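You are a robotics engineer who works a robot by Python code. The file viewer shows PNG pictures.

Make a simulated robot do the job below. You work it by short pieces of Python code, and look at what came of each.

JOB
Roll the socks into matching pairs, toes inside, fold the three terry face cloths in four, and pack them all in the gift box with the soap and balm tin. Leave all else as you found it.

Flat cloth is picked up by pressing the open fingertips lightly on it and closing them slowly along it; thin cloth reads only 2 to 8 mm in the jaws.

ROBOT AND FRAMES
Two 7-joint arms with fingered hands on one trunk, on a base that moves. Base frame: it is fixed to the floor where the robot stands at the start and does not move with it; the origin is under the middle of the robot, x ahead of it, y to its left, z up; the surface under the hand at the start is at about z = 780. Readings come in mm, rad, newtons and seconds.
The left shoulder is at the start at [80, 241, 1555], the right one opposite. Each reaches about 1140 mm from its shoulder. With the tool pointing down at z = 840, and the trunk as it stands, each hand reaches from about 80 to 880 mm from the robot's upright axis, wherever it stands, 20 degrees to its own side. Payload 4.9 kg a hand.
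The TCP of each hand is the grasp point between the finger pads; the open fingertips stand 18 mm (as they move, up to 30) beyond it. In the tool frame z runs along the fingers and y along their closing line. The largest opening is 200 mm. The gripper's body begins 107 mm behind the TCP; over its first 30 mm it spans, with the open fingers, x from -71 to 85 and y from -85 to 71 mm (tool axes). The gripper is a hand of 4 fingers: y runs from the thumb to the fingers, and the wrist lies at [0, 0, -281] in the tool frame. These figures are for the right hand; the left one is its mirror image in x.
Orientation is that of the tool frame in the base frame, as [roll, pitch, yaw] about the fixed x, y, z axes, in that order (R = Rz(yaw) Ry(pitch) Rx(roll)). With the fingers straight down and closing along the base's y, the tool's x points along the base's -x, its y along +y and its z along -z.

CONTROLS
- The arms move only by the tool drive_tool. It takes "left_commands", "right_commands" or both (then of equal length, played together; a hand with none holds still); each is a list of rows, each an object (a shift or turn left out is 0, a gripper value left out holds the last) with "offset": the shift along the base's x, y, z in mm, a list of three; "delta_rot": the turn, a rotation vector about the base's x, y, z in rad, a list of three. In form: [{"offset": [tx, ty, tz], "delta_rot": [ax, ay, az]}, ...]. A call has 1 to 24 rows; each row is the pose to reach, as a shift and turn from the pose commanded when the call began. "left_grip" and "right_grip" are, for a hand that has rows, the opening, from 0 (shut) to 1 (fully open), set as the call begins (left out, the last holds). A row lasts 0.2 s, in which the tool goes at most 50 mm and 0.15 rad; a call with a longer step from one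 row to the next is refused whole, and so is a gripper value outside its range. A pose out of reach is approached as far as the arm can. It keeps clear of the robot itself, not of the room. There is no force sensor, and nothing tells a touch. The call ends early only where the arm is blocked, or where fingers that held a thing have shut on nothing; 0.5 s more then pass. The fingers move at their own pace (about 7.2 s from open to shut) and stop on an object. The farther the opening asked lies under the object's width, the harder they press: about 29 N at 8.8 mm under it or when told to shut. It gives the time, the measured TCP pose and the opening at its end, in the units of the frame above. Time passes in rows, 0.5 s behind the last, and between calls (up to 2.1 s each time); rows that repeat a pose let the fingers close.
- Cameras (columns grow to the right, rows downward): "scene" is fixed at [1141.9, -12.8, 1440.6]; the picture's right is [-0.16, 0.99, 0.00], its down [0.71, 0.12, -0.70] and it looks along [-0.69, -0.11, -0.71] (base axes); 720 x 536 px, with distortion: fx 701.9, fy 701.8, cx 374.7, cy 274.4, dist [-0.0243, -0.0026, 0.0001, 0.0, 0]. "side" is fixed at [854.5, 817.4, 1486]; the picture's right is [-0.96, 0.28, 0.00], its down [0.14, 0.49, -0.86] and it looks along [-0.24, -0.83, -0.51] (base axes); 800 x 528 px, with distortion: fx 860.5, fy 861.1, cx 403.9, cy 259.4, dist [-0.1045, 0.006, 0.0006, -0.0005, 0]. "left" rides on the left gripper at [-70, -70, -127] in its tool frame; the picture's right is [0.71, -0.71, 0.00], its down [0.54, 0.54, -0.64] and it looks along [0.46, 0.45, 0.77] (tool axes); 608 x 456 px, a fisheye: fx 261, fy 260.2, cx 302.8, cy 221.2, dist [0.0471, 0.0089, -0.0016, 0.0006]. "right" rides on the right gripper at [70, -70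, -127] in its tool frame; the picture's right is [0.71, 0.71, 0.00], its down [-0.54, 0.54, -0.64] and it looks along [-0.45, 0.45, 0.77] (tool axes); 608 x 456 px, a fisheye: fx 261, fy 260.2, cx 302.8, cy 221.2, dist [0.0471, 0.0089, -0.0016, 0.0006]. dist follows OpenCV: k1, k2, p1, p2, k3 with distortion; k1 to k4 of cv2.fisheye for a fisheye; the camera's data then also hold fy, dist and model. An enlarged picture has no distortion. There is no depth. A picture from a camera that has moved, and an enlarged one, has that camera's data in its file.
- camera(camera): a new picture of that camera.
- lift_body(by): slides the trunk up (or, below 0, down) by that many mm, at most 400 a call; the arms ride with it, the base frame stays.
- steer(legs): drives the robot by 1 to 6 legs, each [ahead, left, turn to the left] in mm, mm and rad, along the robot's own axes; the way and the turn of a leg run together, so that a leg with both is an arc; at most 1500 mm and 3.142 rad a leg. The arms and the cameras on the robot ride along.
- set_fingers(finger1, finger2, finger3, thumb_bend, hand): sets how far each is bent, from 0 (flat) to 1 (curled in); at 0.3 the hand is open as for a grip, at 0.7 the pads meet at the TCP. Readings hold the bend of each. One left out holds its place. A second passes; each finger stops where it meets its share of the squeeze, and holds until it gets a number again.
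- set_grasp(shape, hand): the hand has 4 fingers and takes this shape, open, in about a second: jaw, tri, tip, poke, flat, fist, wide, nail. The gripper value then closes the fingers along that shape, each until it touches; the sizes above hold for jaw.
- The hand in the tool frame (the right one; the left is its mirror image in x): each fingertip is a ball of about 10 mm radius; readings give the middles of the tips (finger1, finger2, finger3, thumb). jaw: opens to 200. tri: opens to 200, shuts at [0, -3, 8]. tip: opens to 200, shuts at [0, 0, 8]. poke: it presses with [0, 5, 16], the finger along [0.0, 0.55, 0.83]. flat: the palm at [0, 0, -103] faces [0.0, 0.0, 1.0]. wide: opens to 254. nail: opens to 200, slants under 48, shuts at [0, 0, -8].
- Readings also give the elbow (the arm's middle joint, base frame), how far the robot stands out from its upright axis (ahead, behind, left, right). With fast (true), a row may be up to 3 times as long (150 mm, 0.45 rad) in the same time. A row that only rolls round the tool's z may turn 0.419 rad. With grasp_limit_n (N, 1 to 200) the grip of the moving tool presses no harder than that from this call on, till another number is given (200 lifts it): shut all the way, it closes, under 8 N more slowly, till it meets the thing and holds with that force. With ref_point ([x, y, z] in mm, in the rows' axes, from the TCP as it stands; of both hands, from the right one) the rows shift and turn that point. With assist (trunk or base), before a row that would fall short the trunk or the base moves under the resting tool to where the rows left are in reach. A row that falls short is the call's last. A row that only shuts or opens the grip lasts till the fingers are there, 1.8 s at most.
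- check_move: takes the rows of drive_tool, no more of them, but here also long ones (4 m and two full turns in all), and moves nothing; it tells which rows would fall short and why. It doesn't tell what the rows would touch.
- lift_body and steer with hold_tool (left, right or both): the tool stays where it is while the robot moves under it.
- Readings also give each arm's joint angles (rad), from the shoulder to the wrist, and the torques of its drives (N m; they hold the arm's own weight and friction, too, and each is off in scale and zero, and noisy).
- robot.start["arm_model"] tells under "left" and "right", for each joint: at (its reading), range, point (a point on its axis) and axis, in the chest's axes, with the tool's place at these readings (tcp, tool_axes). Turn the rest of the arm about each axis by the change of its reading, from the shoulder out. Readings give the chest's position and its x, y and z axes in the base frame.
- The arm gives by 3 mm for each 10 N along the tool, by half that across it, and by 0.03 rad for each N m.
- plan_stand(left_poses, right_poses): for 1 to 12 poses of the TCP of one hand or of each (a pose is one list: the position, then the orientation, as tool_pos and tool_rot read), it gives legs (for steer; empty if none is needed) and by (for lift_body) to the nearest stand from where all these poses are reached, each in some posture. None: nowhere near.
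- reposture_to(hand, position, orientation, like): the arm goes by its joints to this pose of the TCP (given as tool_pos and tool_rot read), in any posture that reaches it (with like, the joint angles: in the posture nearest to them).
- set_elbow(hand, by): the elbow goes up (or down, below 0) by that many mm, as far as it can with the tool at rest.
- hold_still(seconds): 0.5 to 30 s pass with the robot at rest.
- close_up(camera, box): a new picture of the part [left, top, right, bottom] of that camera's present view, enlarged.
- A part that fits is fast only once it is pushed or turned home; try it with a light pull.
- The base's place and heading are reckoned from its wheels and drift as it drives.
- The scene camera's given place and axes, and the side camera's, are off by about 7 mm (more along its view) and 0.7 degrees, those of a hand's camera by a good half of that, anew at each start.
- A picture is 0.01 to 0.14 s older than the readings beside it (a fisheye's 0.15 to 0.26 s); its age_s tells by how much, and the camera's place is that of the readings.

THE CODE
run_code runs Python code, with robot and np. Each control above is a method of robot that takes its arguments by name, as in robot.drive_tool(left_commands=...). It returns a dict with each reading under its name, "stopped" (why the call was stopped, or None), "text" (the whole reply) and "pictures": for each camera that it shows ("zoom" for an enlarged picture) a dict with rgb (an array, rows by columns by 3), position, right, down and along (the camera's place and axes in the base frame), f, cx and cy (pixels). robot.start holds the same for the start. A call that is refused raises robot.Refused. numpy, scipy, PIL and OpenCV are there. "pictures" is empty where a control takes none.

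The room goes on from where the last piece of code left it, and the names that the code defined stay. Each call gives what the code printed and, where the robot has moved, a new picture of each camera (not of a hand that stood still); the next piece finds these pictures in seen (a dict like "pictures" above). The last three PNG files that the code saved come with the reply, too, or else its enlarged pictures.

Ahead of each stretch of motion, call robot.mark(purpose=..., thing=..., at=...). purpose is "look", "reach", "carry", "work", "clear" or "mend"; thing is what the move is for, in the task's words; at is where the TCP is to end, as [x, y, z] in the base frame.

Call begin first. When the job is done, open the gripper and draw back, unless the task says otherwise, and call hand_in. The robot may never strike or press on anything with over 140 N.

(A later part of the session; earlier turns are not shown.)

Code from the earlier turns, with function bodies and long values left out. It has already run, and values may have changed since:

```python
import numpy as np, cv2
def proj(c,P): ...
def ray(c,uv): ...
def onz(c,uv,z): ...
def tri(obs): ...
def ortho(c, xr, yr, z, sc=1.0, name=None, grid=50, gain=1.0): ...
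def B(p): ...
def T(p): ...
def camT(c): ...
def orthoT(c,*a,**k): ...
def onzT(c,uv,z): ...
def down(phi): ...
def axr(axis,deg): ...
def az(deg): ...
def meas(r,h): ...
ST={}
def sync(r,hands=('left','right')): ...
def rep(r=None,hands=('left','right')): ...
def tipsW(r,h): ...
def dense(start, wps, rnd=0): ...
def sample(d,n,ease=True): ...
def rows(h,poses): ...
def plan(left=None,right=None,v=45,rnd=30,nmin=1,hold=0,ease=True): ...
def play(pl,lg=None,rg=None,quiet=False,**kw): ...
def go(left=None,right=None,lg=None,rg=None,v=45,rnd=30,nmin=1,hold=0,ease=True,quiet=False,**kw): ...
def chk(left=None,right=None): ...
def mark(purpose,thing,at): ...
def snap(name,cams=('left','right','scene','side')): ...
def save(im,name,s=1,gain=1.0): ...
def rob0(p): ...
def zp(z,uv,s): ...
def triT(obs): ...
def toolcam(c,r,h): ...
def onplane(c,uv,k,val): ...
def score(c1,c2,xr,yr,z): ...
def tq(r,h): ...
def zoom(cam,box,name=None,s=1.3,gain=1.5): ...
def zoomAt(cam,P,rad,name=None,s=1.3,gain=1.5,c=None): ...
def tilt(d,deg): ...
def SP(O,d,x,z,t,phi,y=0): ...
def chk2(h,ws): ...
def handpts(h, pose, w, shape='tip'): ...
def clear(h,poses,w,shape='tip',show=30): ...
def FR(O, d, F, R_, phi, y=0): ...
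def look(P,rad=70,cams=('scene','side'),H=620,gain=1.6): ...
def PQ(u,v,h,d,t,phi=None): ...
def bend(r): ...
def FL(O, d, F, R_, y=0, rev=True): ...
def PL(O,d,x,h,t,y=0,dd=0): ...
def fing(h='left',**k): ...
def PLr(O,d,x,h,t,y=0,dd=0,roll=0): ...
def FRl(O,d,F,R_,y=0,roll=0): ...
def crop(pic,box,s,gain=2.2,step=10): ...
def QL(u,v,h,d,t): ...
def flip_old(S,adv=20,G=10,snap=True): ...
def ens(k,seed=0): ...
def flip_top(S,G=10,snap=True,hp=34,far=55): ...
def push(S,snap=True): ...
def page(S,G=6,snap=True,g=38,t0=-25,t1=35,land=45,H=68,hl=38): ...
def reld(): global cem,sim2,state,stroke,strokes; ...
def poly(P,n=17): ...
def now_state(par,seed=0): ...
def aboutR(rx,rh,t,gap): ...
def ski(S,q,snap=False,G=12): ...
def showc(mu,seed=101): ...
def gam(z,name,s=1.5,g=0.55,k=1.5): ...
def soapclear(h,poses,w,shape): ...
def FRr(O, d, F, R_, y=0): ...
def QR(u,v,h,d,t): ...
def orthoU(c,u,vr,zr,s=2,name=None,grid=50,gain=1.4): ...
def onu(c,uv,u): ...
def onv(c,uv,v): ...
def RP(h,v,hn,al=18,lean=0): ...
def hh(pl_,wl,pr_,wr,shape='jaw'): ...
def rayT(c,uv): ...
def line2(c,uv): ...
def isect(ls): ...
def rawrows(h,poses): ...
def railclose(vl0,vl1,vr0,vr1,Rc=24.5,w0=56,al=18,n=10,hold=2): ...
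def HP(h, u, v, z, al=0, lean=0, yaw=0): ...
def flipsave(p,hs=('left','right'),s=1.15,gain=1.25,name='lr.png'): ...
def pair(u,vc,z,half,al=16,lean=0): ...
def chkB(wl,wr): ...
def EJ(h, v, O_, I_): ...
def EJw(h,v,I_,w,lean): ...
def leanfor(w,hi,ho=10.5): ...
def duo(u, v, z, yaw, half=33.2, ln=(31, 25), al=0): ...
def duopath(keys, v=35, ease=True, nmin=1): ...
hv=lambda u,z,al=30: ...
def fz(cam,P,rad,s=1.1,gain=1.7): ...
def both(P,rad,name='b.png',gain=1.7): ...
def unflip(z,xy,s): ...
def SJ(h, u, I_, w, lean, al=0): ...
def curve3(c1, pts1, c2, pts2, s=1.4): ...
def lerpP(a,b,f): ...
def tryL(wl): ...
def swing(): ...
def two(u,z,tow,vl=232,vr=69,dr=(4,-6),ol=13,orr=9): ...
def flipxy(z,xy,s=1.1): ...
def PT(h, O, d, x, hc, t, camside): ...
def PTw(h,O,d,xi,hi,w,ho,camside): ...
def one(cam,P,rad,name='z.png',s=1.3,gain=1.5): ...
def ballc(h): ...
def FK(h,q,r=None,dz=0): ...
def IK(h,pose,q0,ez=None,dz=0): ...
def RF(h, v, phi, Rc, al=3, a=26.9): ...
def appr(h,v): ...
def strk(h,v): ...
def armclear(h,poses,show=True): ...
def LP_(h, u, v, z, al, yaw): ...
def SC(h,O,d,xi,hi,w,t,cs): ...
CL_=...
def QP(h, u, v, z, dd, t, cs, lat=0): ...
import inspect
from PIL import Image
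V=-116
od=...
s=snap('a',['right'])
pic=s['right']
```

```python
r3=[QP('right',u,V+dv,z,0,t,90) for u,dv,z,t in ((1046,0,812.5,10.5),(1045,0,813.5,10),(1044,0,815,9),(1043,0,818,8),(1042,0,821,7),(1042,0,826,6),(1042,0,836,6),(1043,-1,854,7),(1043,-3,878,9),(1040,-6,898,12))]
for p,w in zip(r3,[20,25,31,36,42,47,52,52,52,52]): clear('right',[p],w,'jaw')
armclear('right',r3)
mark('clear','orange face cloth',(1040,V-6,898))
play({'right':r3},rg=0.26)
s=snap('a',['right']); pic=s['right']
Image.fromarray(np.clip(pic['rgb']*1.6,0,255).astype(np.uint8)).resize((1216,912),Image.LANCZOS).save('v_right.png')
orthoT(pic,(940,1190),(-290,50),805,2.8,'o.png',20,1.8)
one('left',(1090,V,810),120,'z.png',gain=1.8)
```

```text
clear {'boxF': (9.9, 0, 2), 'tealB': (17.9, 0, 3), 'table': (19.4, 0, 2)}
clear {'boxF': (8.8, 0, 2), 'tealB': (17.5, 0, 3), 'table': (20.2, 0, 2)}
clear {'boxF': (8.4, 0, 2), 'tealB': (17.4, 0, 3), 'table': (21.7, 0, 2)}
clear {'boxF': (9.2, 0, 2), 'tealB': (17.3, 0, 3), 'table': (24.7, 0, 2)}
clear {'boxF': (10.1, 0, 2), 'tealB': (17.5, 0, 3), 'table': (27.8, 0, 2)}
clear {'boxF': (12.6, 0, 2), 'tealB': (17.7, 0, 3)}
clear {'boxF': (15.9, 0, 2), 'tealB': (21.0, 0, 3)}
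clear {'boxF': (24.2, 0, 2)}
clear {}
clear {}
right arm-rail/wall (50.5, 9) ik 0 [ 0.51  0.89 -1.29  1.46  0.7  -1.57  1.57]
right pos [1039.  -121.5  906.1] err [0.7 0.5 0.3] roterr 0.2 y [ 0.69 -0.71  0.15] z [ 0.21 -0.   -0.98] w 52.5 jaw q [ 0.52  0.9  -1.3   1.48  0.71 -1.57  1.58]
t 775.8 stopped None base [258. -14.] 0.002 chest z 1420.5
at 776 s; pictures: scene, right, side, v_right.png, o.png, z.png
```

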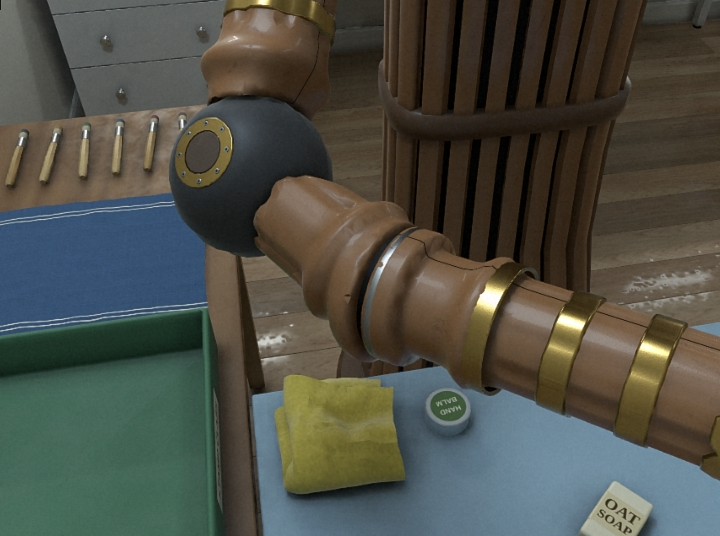

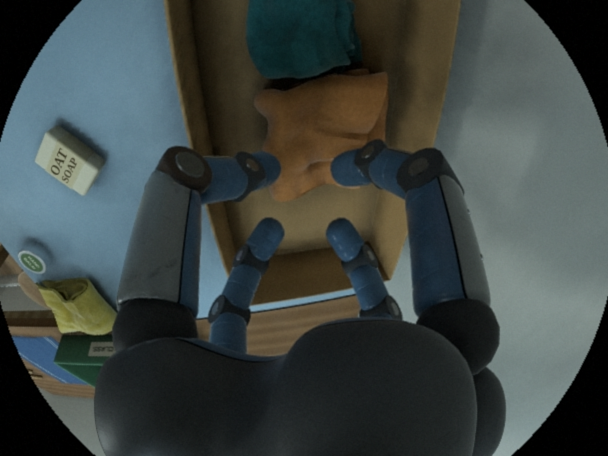

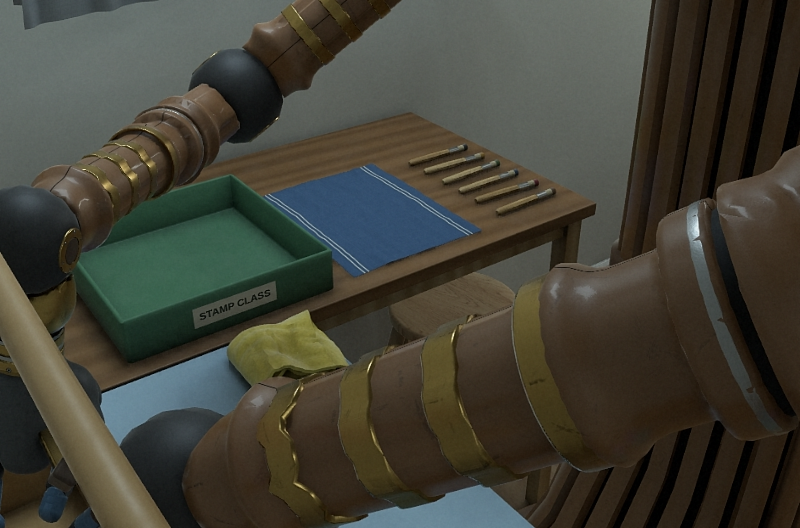

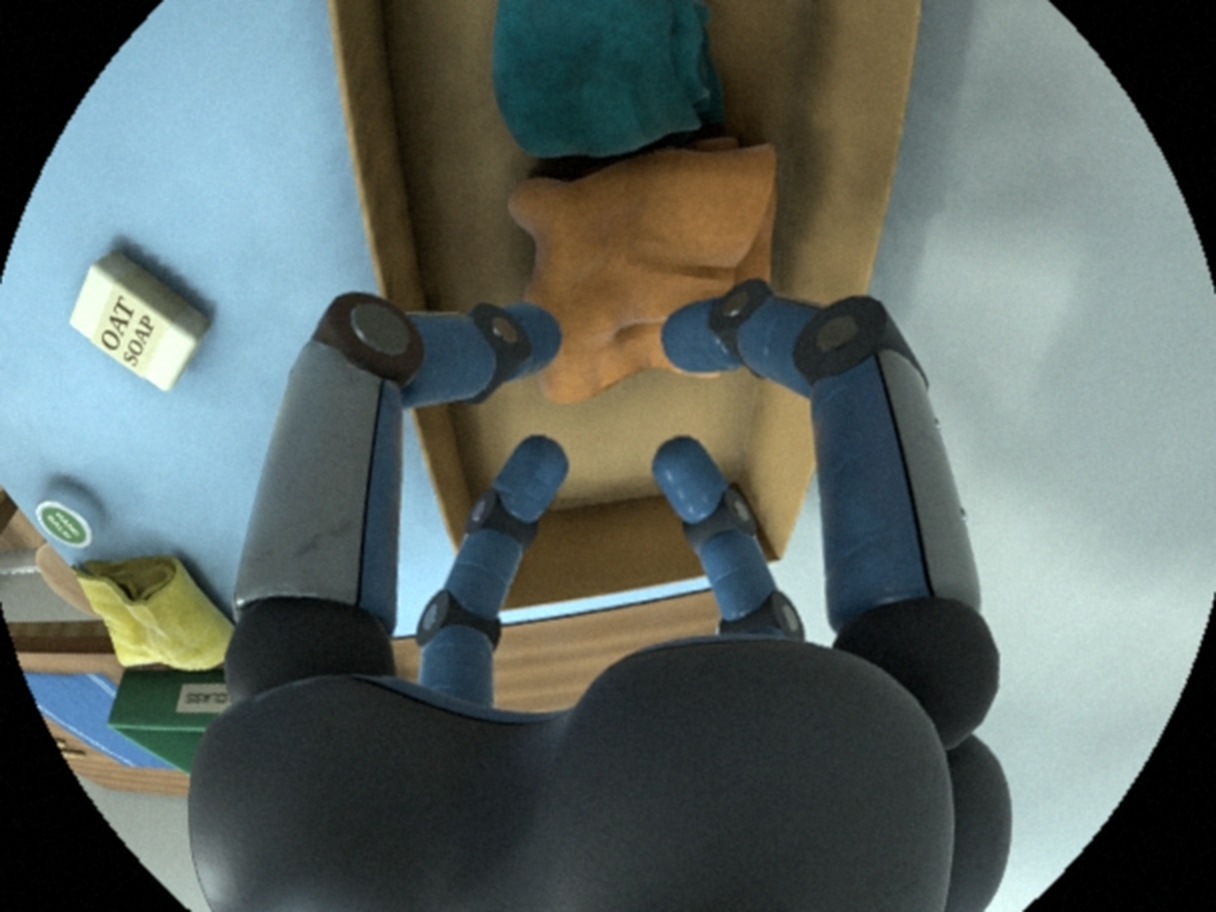

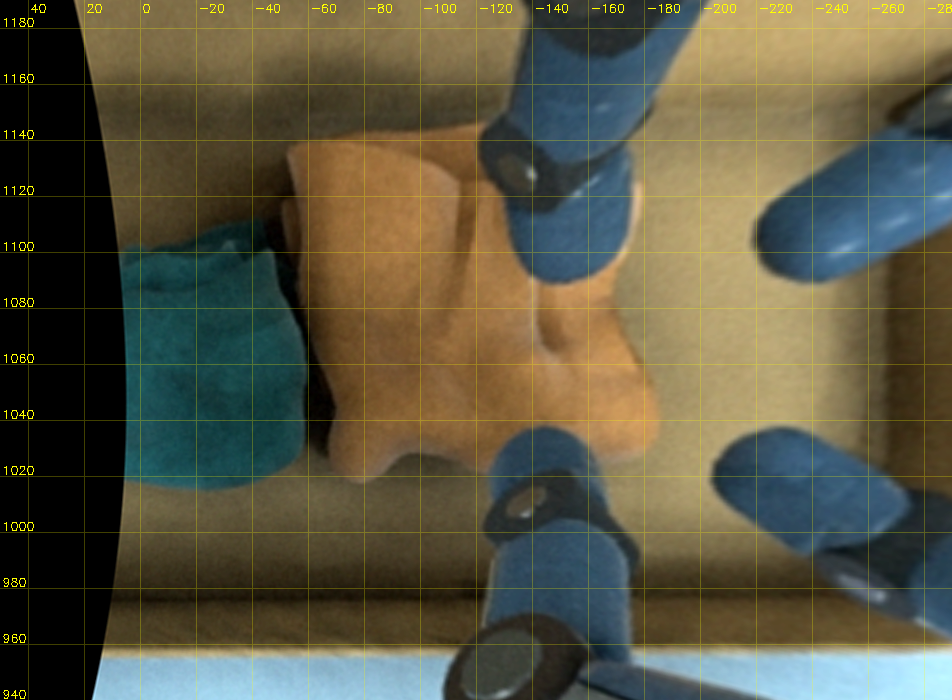

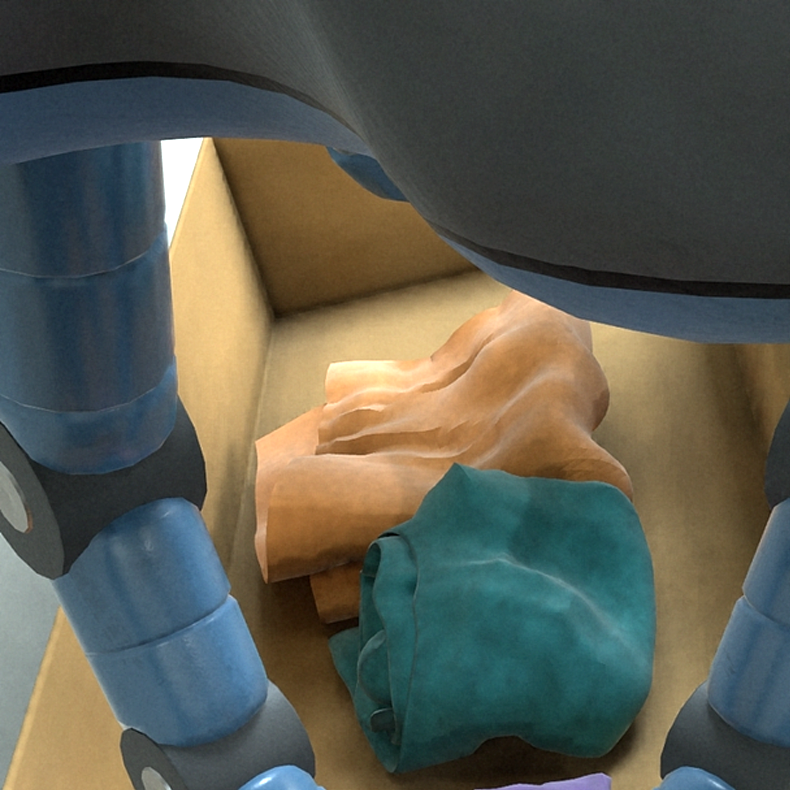

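```python
s2=snap('a',['scene'])
orthoT(s2['scene'],(560,900),(-460,-40),803,2.6,'o.png',20,1.4)
O=(735,-350); d=180; cs=-90
p0=PTw('right',O,d,49,31,66,12,cs)
hr=(p0[0]+np.array([6,0,75]),p0[1])
wr=[QP('right',950,-200,908,0,6,90),hr]
wl=[HP('left',950,90,905,4,0,-60),HP('left',811.5,-101,872,0,0,-3)]
pl=plan(wl,wr,v=45)
print(len(pl['right']))
clear('right',pl['right'],66,'jaw'); clear('left',pl['left'],96,'jaw'); armclear('right',pl['right']); armclear('left',pl['left'])
print([int(hh(a,90,b,66)) for a,b in zip(pl['left'],pl['right'])])
chkB(wl,wr)
for a,b in zip(pl['left'],pl['right']): print(np.round(a[0]),np.round(b[0]))
```

```text
13
clear {'boxF': (28.9, 1, 2)}
clear {'boxF': (25.9, 1, 2)}
right arm-rail/wall (53.0, 0) ik 0 [ 1.33  0.8  -1.69  1.95  1.   -2.01  1.44]
left arm-rail/wall (47.1, 0) ik 0 [ 0.19  1.42 -2.02  1.7   1.34 -1.16  0.75]
[130, 122, 117, 113, 107, 99, 92, 88, 86, 85, 80, 65, 57]
['every row is in reach']
[1029.  187.  907.] [1025. -134.  907.]
[1009.  162.  908.] [1001. -155.  910.]
[988. 137. 910.] [ 976. -176.  913.]
[968. 112. 912.] [ 952. -197.  915.]
[948.  87. 912.] [ 926. -216.  913.]
[929.  62. 908.] [ 899. -233.  909.]
[911.  37. 904.] [ 872. -251.  905.]
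[893.  12. 900.] [ 845. -269.  901.]
[875. -12. 895.] [ 818. -287.  898.]
[857. -37. 891.] [ 792. -305.  894.]
[839. -62. 887.] [ 765. -322.  890.]
[821. -87. 882.] [ 738. -340.  886.]
[ 811. -101.  880.] [ 723. -350.  884.]
at 776 s; pictures: scene, side, o.png
```

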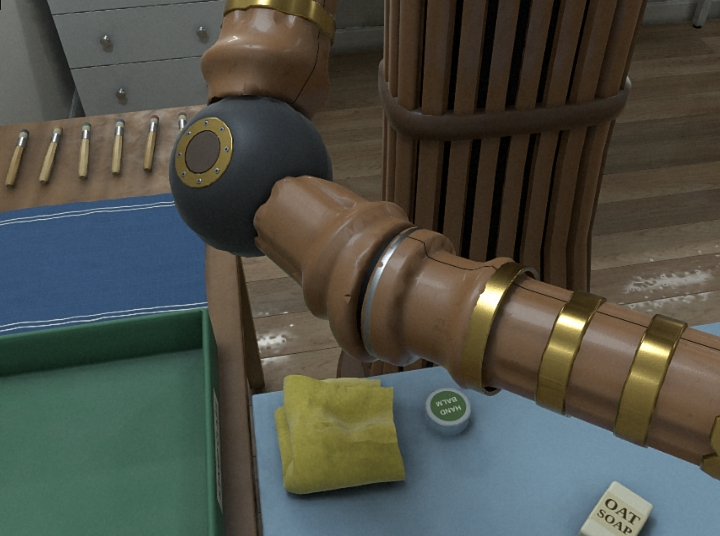

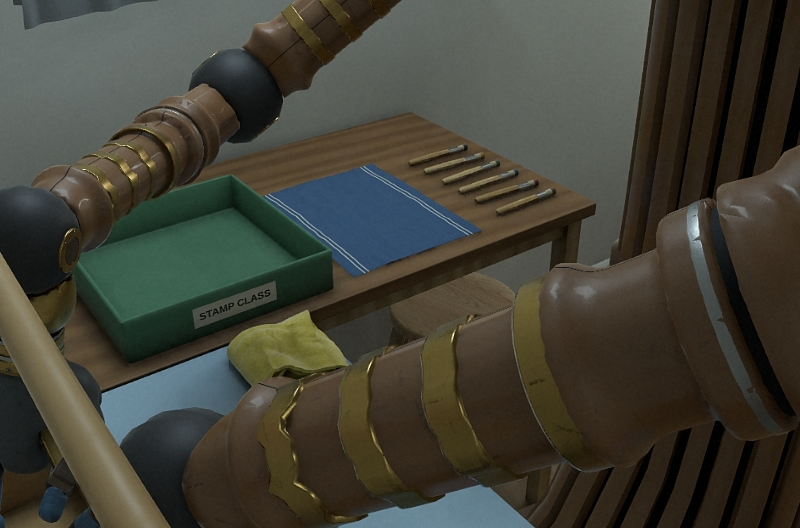

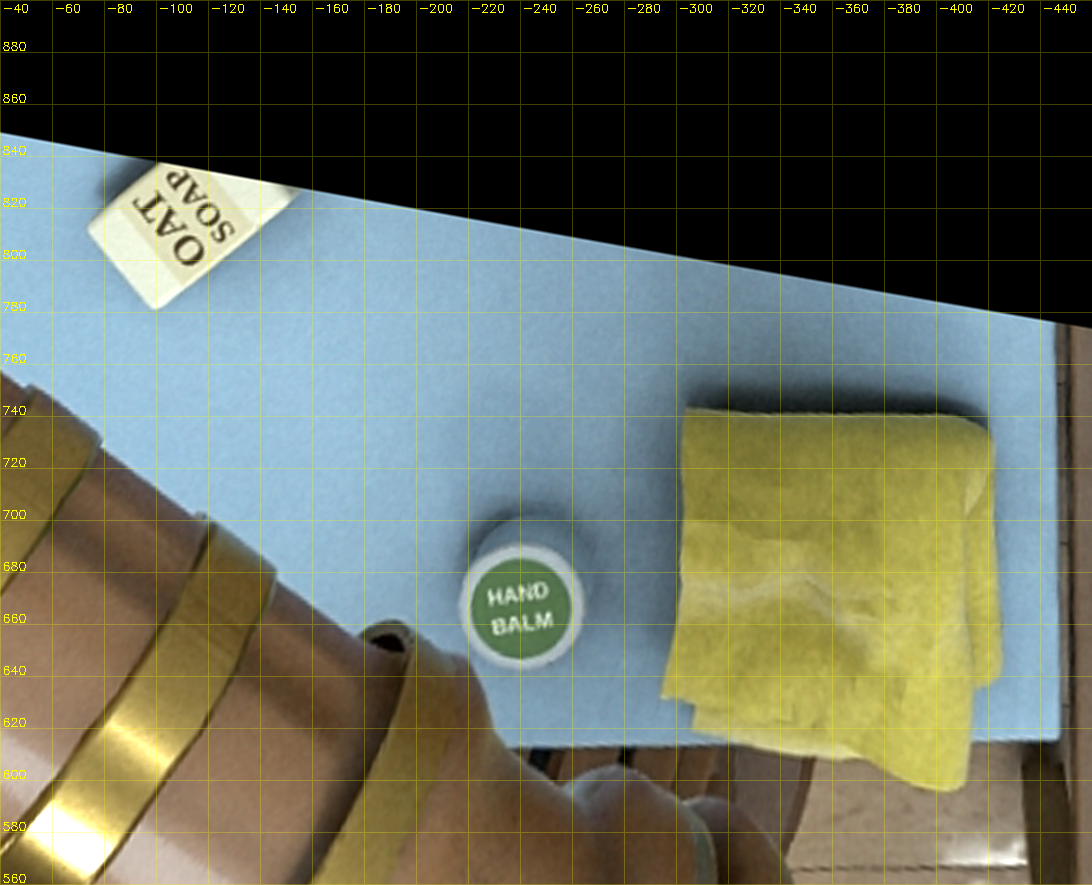

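```python
print([j['range'] for j in robot.start['arm_model']['right']['joints']] if 'joints' in robot.start['arm_model']['right'] else robot.start['arm_model']['right'])
cl=[SC('right',O,d,50,hi,w,t,cs) for w,hi,t in CL_]
VY=-214
yc=[QP('right',690,-350,840,180,24,cs),QP('right',680,-348,900,186,20,cs),QP('right',700,-335,960,225,12,cs),QP('right',780,-300,990,285,14,cs),QP('right',900,-255,996,335,28,cs),QP('right',1010,VY-4,992,360,38,cs),QP('right',1080,VY,958,360,43,cs,3),QP('right',1125,VY,918,360,46,cs,3)]
yd=[QP('right',1104,VY,880,360,44,cs,3),QP('right',1067,VY,860,360,31,cs,3),QP('right',1046,VY,814,360,11,cs,3)]
chk2('right',wr+[p0,cl[5],cl[-1]]+yc+yd)
clear('right',yd,16,'jaw'); clear('right',yd[-1:],45,'jaw')
```

```text
{'at': [1.05488, 0.88401, -1.45543, 1.62752, 0.88453, -1.6914, -1.08298], 'range': [[-1.8675, 1.8675], [-1.15192, 2.16421], [-2.56563, 2.56563], [0.03491, 2.56563], [-2.86234, 2.86234], [-2.00713, 2.00713], [-3.00197, 3.00197]], 'point': [[73.3, -240.0, 110.9], [73.8, -240.1, 0.6], [125.3, -330.4, -84.2], [282.8, -523.4, -278.3], [416.5, -488.9, -287.3], [662.6, -358.6, -251.3], [663.2, -358.6, -321.3]], 'axis': [[0.004, -0.0005, -1.0], [-0.8698, -0.4933, -0.0032], [0.384, -0.673, -0.6321], [0.2074, -0.6042, 0.7693], [0.8765, 0.4641, 0.1281], [0.4676, -0.884, 0.0033], [0.0086, 0.0008, -1.0]], 'slides': [False, False, False, False, False, False, False], 'tcp': [665.0, -358.4, -532.0], 'tool_axes': [[-1.0, 0.0013, -0.0086], [0.0013, 1.0, 0.0008], [0.0086, 0.0008, -1.0]]}
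right ['right hand would fall short: row 16 (row 16: joint 7 at its end (1 is at the shoulder); short by 8.0 mm and 0.052 rad; another posture of the arm reaches the last pose; with assist the robot looks for a place from which the rows are in reach)']
clear {'boxF': (10.0, 2, 1), 'boxR': (9.7, 2, 0), 'table': (20.4, 2, 1)}
clear {'boxF': (4.3, 0, 1), 'boxR': (4.1, 0, 0), 'table': (17.9, 0, 1)}
at 776 s; pictures: scene, side
```

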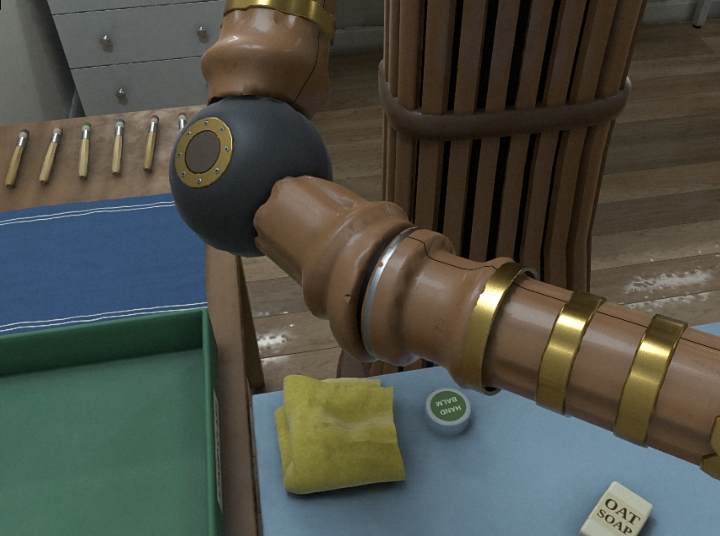

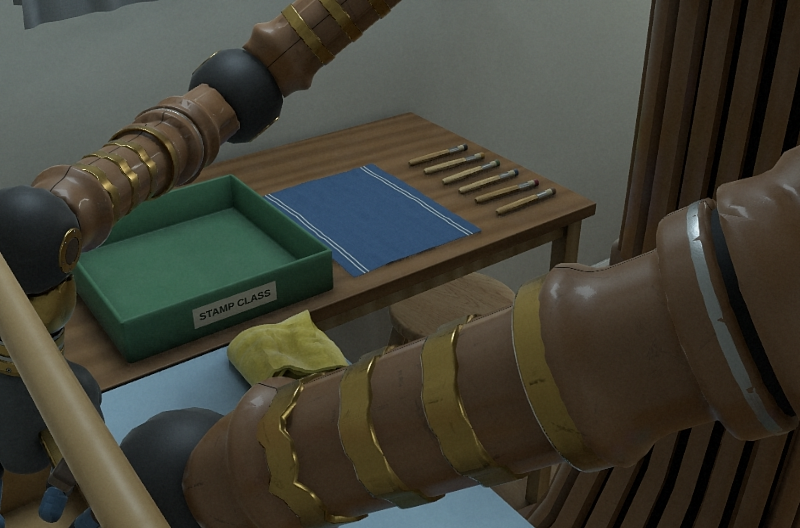

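```python
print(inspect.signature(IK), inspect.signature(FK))
def ypath(cs,sgn):
    O=(735,-350); d=180
    p0=PTw('right',O,d,49,31,66,12,cs); hr=(p0[0]+np.array([6,0,75]),p0[1])
    cl=[SC('right',O,d,50,hi,w,t,cs) for w,hi,t in CL_]
    D=lambda x:180+sgn*x
    yc=[QP('right',690,-350,840,180,24,cs),QP('right',680,-348,900,D(6),20,cs),QP('right',700,-335,960,D(45),12,cs),QP('right',780,-300,990,D(105),14,cs),QP('right',900,-255,996,D(155),28,cs),QP('right',1010,VY-4,992,0,38,cs),QP('right',1080,VY,958,0,43,cs,3),QP('right',1125,VY,918,0,46,cs,3)]
    yd=[QP('right',1104,VY,880,0,44,cs,3),QP('right',1067,VY,860,0,31,cs,3),QP('right',1046,VY,814,0,11,cs,3)]
    return p0,hr,cl,yc,yd
p0,hr,cl,yc,yd=ypath(-90,1)
seq=wr+[p0,cl[5],cl[-1]]+yc+yd
for n in (2,5,7,9,10,11,13,16): armclear('right',plan(None,seq[:n],v=45)['right'])
p0,hr,cl,yc,yd=ypath(90,-1)
wr2=[HP('right',900,-240,905,0,0,0),hr]
chk2('right',wr2+[p0,cl[5],cl[-1]]+yc+yd)
seq=wr2+[p0,cl[5],cl[-1]]+yc+yd
for n in (2,5,7,9,10,11,13,16): armclear('right',plan(None,seq[:n],v=45)['right'])
```

```text
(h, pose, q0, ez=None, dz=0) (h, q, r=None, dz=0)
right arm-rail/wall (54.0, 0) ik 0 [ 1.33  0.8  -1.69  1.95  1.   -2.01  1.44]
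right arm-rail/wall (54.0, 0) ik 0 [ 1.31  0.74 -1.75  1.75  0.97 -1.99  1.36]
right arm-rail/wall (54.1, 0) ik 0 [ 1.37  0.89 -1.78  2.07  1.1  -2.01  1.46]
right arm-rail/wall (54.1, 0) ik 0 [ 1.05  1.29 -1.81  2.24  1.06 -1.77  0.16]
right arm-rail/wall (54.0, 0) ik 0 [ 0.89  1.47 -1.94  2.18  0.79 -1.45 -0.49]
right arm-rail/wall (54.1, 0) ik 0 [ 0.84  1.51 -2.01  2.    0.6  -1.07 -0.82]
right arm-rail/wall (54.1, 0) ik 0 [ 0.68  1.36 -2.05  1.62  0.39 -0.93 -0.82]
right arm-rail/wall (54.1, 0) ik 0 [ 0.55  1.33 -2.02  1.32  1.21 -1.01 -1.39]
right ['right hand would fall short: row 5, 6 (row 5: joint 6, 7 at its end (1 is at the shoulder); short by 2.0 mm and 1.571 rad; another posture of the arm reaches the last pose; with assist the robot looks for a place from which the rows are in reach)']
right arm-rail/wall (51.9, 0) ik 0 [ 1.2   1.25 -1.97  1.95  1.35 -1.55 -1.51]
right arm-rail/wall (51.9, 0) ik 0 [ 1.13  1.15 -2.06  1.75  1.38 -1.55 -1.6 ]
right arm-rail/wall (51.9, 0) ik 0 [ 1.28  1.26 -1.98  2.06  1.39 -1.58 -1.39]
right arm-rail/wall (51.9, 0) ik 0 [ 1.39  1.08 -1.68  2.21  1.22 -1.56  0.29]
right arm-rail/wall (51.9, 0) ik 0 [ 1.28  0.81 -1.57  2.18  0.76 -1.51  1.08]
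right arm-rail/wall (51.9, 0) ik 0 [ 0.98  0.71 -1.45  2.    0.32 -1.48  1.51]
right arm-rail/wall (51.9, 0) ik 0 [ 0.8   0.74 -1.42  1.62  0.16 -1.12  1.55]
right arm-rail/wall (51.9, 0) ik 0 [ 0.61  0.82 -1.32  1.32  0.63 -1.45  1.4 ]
at 776 s; pictures: scene, side
```

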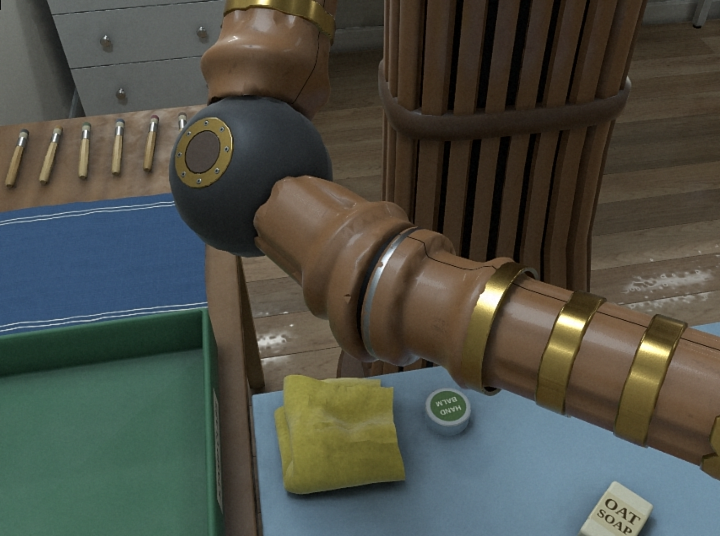

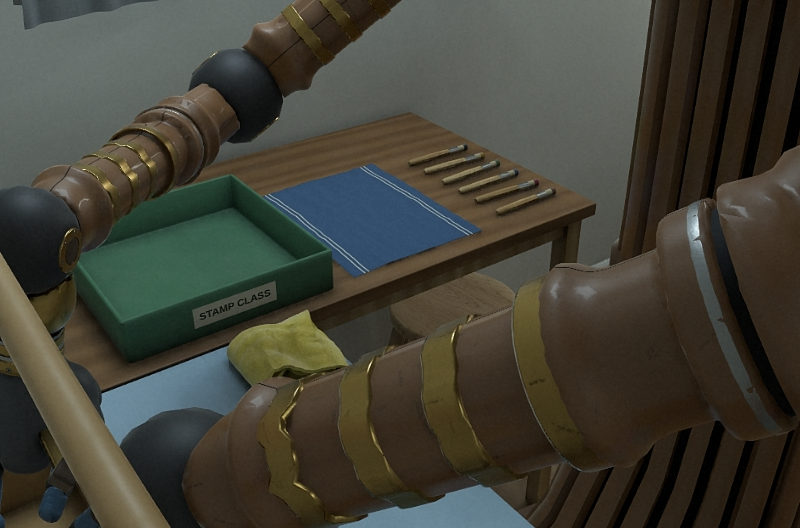

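```python
cs=-90; d=180; O=(735,-350)
p0,hr,cl,yc,yd=ypath(-90,1)
mark('reach','yellow face cloth and soap',p0[0])
play(pl,lg=0.47,rg=0.33)
s=snap('a',['right','left'])
orthoT(s['right'],(570,810),(-470,-230),800,3.3,'o.png',20,1.4)
orthoT(s['left'],(730,890),(-180,-20),809,5,'o2.png',10,1.2)
```

```text
left pos [ 812.1 -101.2  878.7] err [ 0.6 -0.2 -1.3] roterr 0.4 y [ 0.67 -0.74 -0.  ] z [ 0.    0.01 -1.  ] w 92.8 jaw q [ 0.2   1.43 -2.02  1.71  1.34 -1.15  0.76]
right pos [ 723.1 -350.5  883.7] err [-0.3 -0.5 -0.4] roterr 0.4 y [ 0.68 -0.7  -0.22] z [-0.31 -0.   -0.95] w 66.2 jaw q [ 1.26  1.09 -1.88  1.97  1.24 -1.72  1.59]
t 779.5 stopped None base [258. -14.] 0.002 chest z 1419.4
at 780 s; pictures: scene, right, left, side, o.png, o2.png
```

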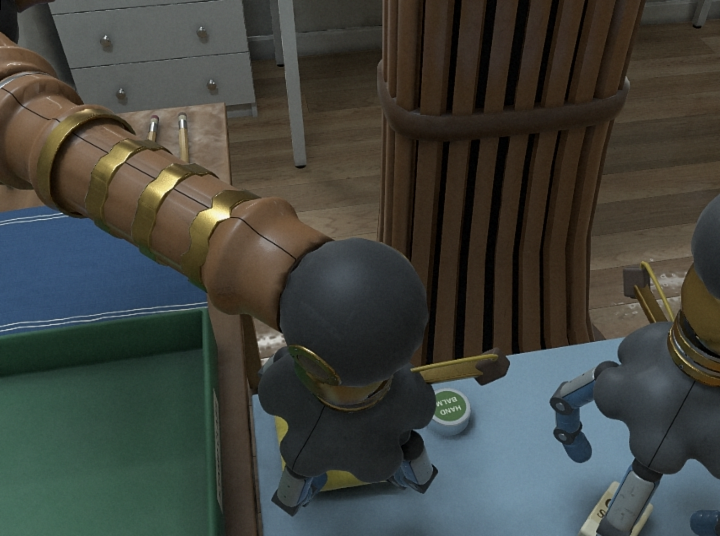

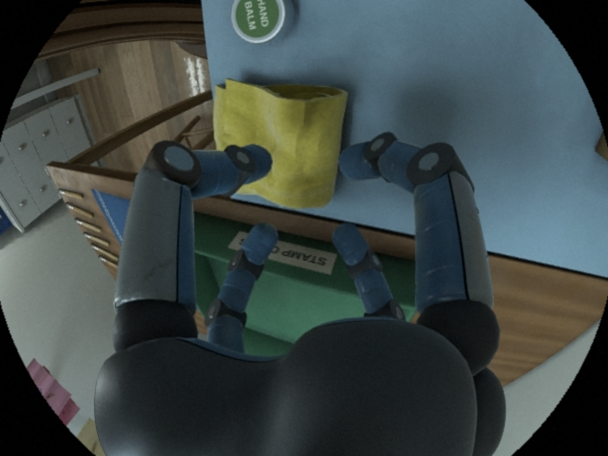

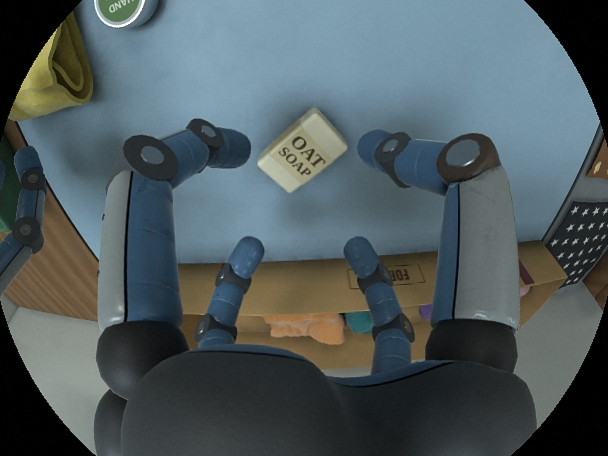

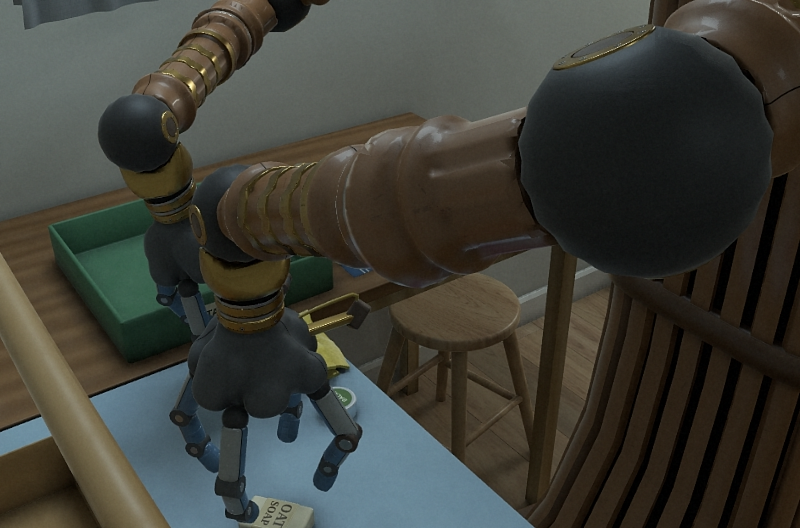

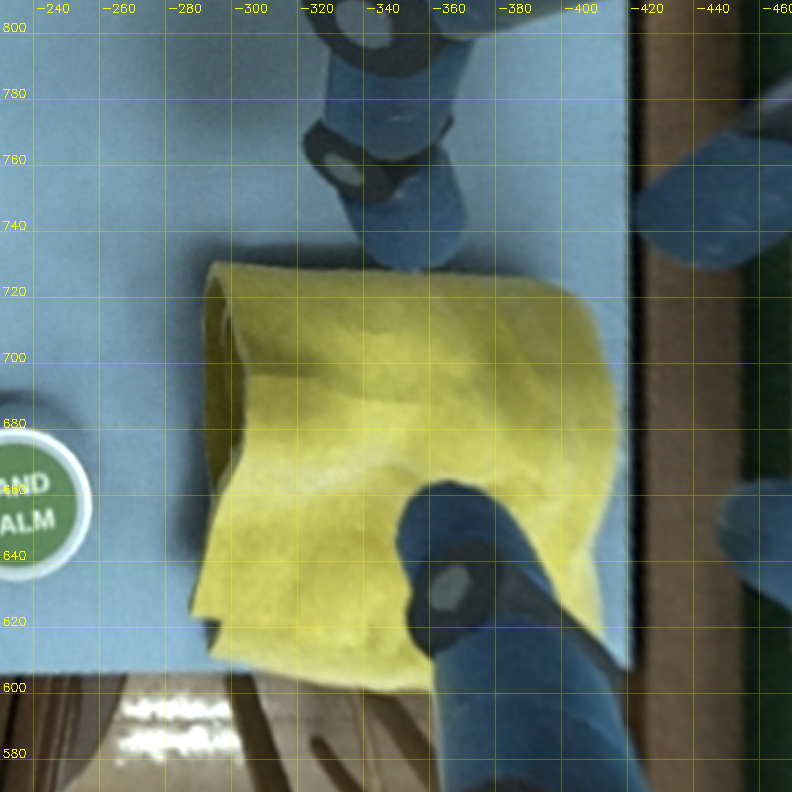

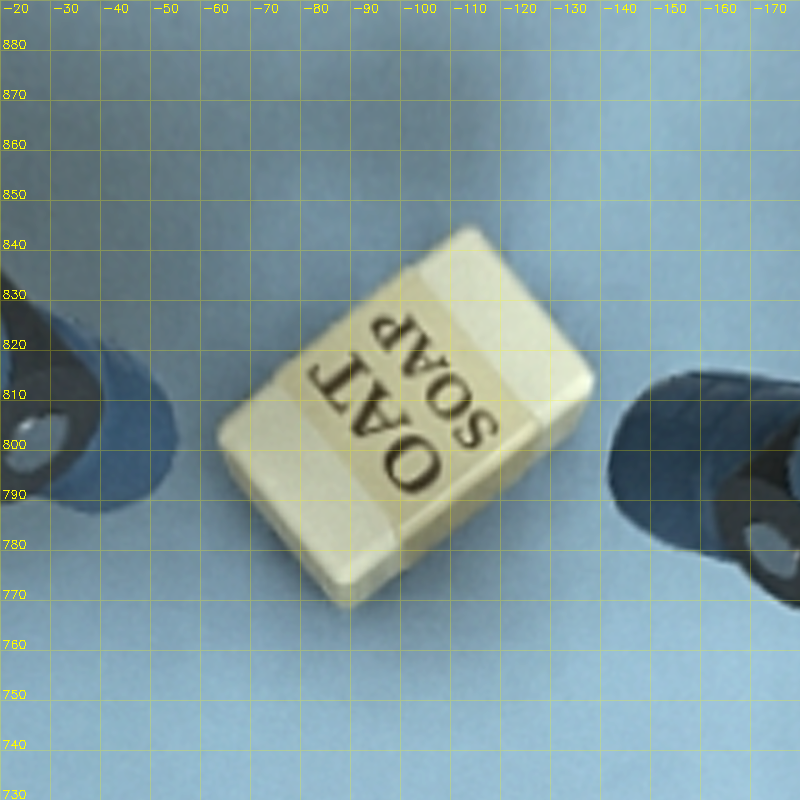

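```python
O=(729,-353); d=177; cs=-90
p0=PTw('right',O,d,49,31,66,12,cs)
cl=[SC('right',O,d,50,hi,w,t,cs) for w,hi,t in CL_]
wr=[(p0[0]+np.array([2,0,40]),p0[1]),p0]
wl=[HP('left',809.3,-101,835,0,0,-5),HP('left',809.3,-101,796,0,0,-5)]
pl=plan(wl,wr,v=28)
clear('right',pl['right'],66,'jaw'); clear('left',pl['left'],90,'jaw'); print([int(hh(a,90,b,66)) for a,b in zip(pl['left'],pl['right'])])
play(pl,lg=0.41,rg=0.33)
s=snap('a',['right','left'])
flipsave(s)
```

```text
clear {'yellow': (-11.5, 2, 2), 'orange': (3.8, 2, 0), 'table': (1.5, 2, 0)}
clear {'orange': (10.5, 2, 1), 'table': (5.5, 2, 0)}
[61, 63, 63]
left pos [ 809.8 -100.7  802.8] err [ 0.5  0.3 -1.2] roterr 0.4 y [ 0.64 -0.77 -0.01] z [ 0.    0.01 -1.  ] w 81.8 jaw q [ 0.16  1.32 -2.09  1.6   1.27 -1.08  0.7 ]
right pos [ 711.2 -351.7  809. ] err [-0.2  0.4 -0.1] roterr 0.2 y [ 0.63 -0.74 -0.22] z [-0.31  0.02 -0.95] w 66.4 jaw q [ 1.29  1.01 -1.97  1.87  1.14 -1.63  1.57]
t 780.7 stopped None base [258. -14.] 0.002 chest z 1419.9
at 781 s; pictures: scene, right, left, side, lr.png
```

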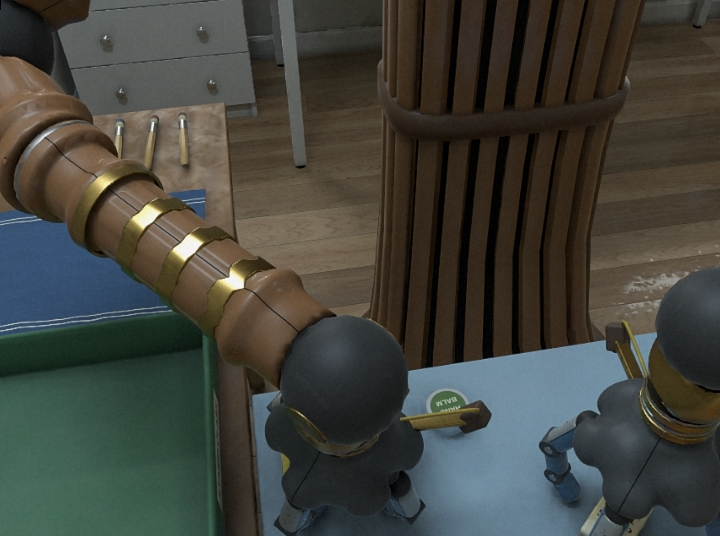

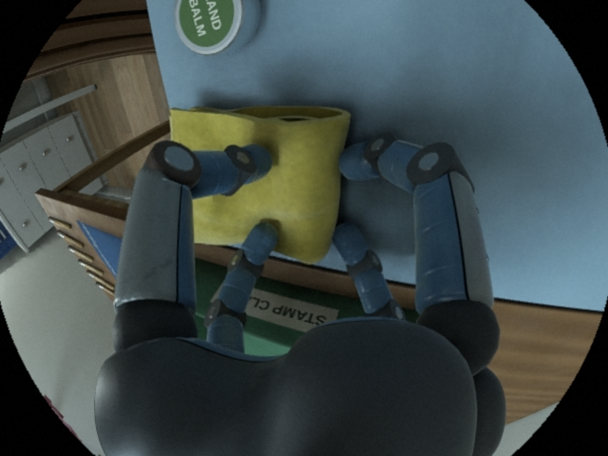

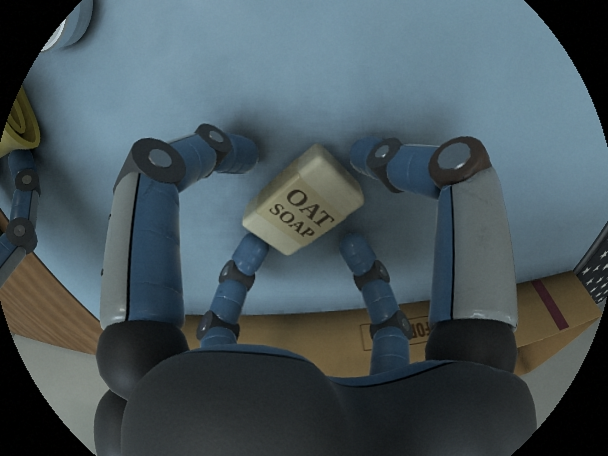

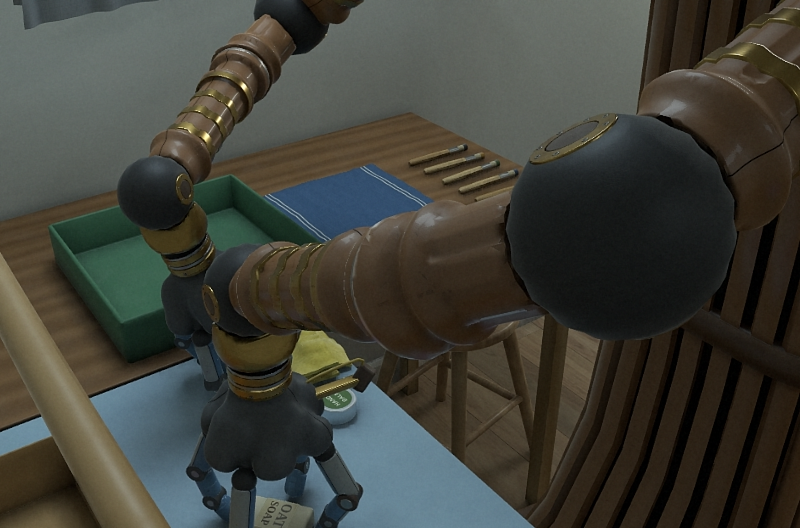

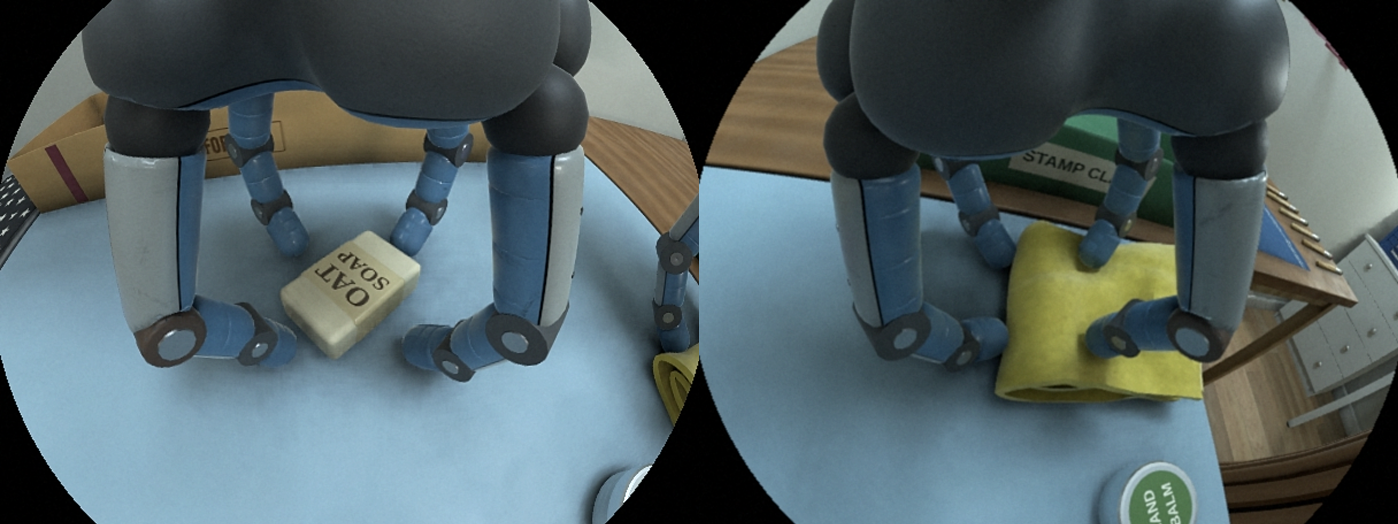

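```python
play({'right':cl[:11],'left':[ST['left']]*11},lg=0.0,rg=0.0,grasp_limit_n=10)
s=snap('a',['right','left'])
flipsave(s)
r=ST['r']; print({k:r[k] for k in r if 'tip' in k or 'bend' in k})
```

```text
right pos [ 694.7 -350.9  808. ] err [1.  0.2 0.5] roterr 0.2 y [ 0.6  -0.74 -0.32] z [-0.45  0.02 -0.89] w 15.7 jaw q [ 1.24  1.01 -1.96  1.78  1.25 -1.71  1.55]
left pos [ 809.9 -100.8  802.8] err [ 0.6  0.2 -1.2] roterr 0.4 y [ 0.64 -0.77 -0.01] z [ 0.    0.01 -1.  ] w 57.0 jaw q [ 0.16  1.33 -2.09  1.6   1.27 -1.09  0.7 ]
t 783.4 stopped None base [258. -14.] 0.002 chest z 1419.2
{'left_bend': [0.62, 0.57, 0.62, 0.57], 'left_fingertips': [[-28.6, -0.6, 8.3], [0.7, 43.6, 7.8], [29.4, 0.1, 7.7], [0.0, -41.4, 7.6]], 'right_bend': [0.65, 0.66, 0.66, 0.68], 'right_fingertips': [[21.2, 2.2, 8.1], [1.5, 19.2, 8.3], [-19.0, -1.4, 7.9], [0.3, -14.4, 8.4]]}
at 783 s; pictures: scene, right, left, side, lr.png
```

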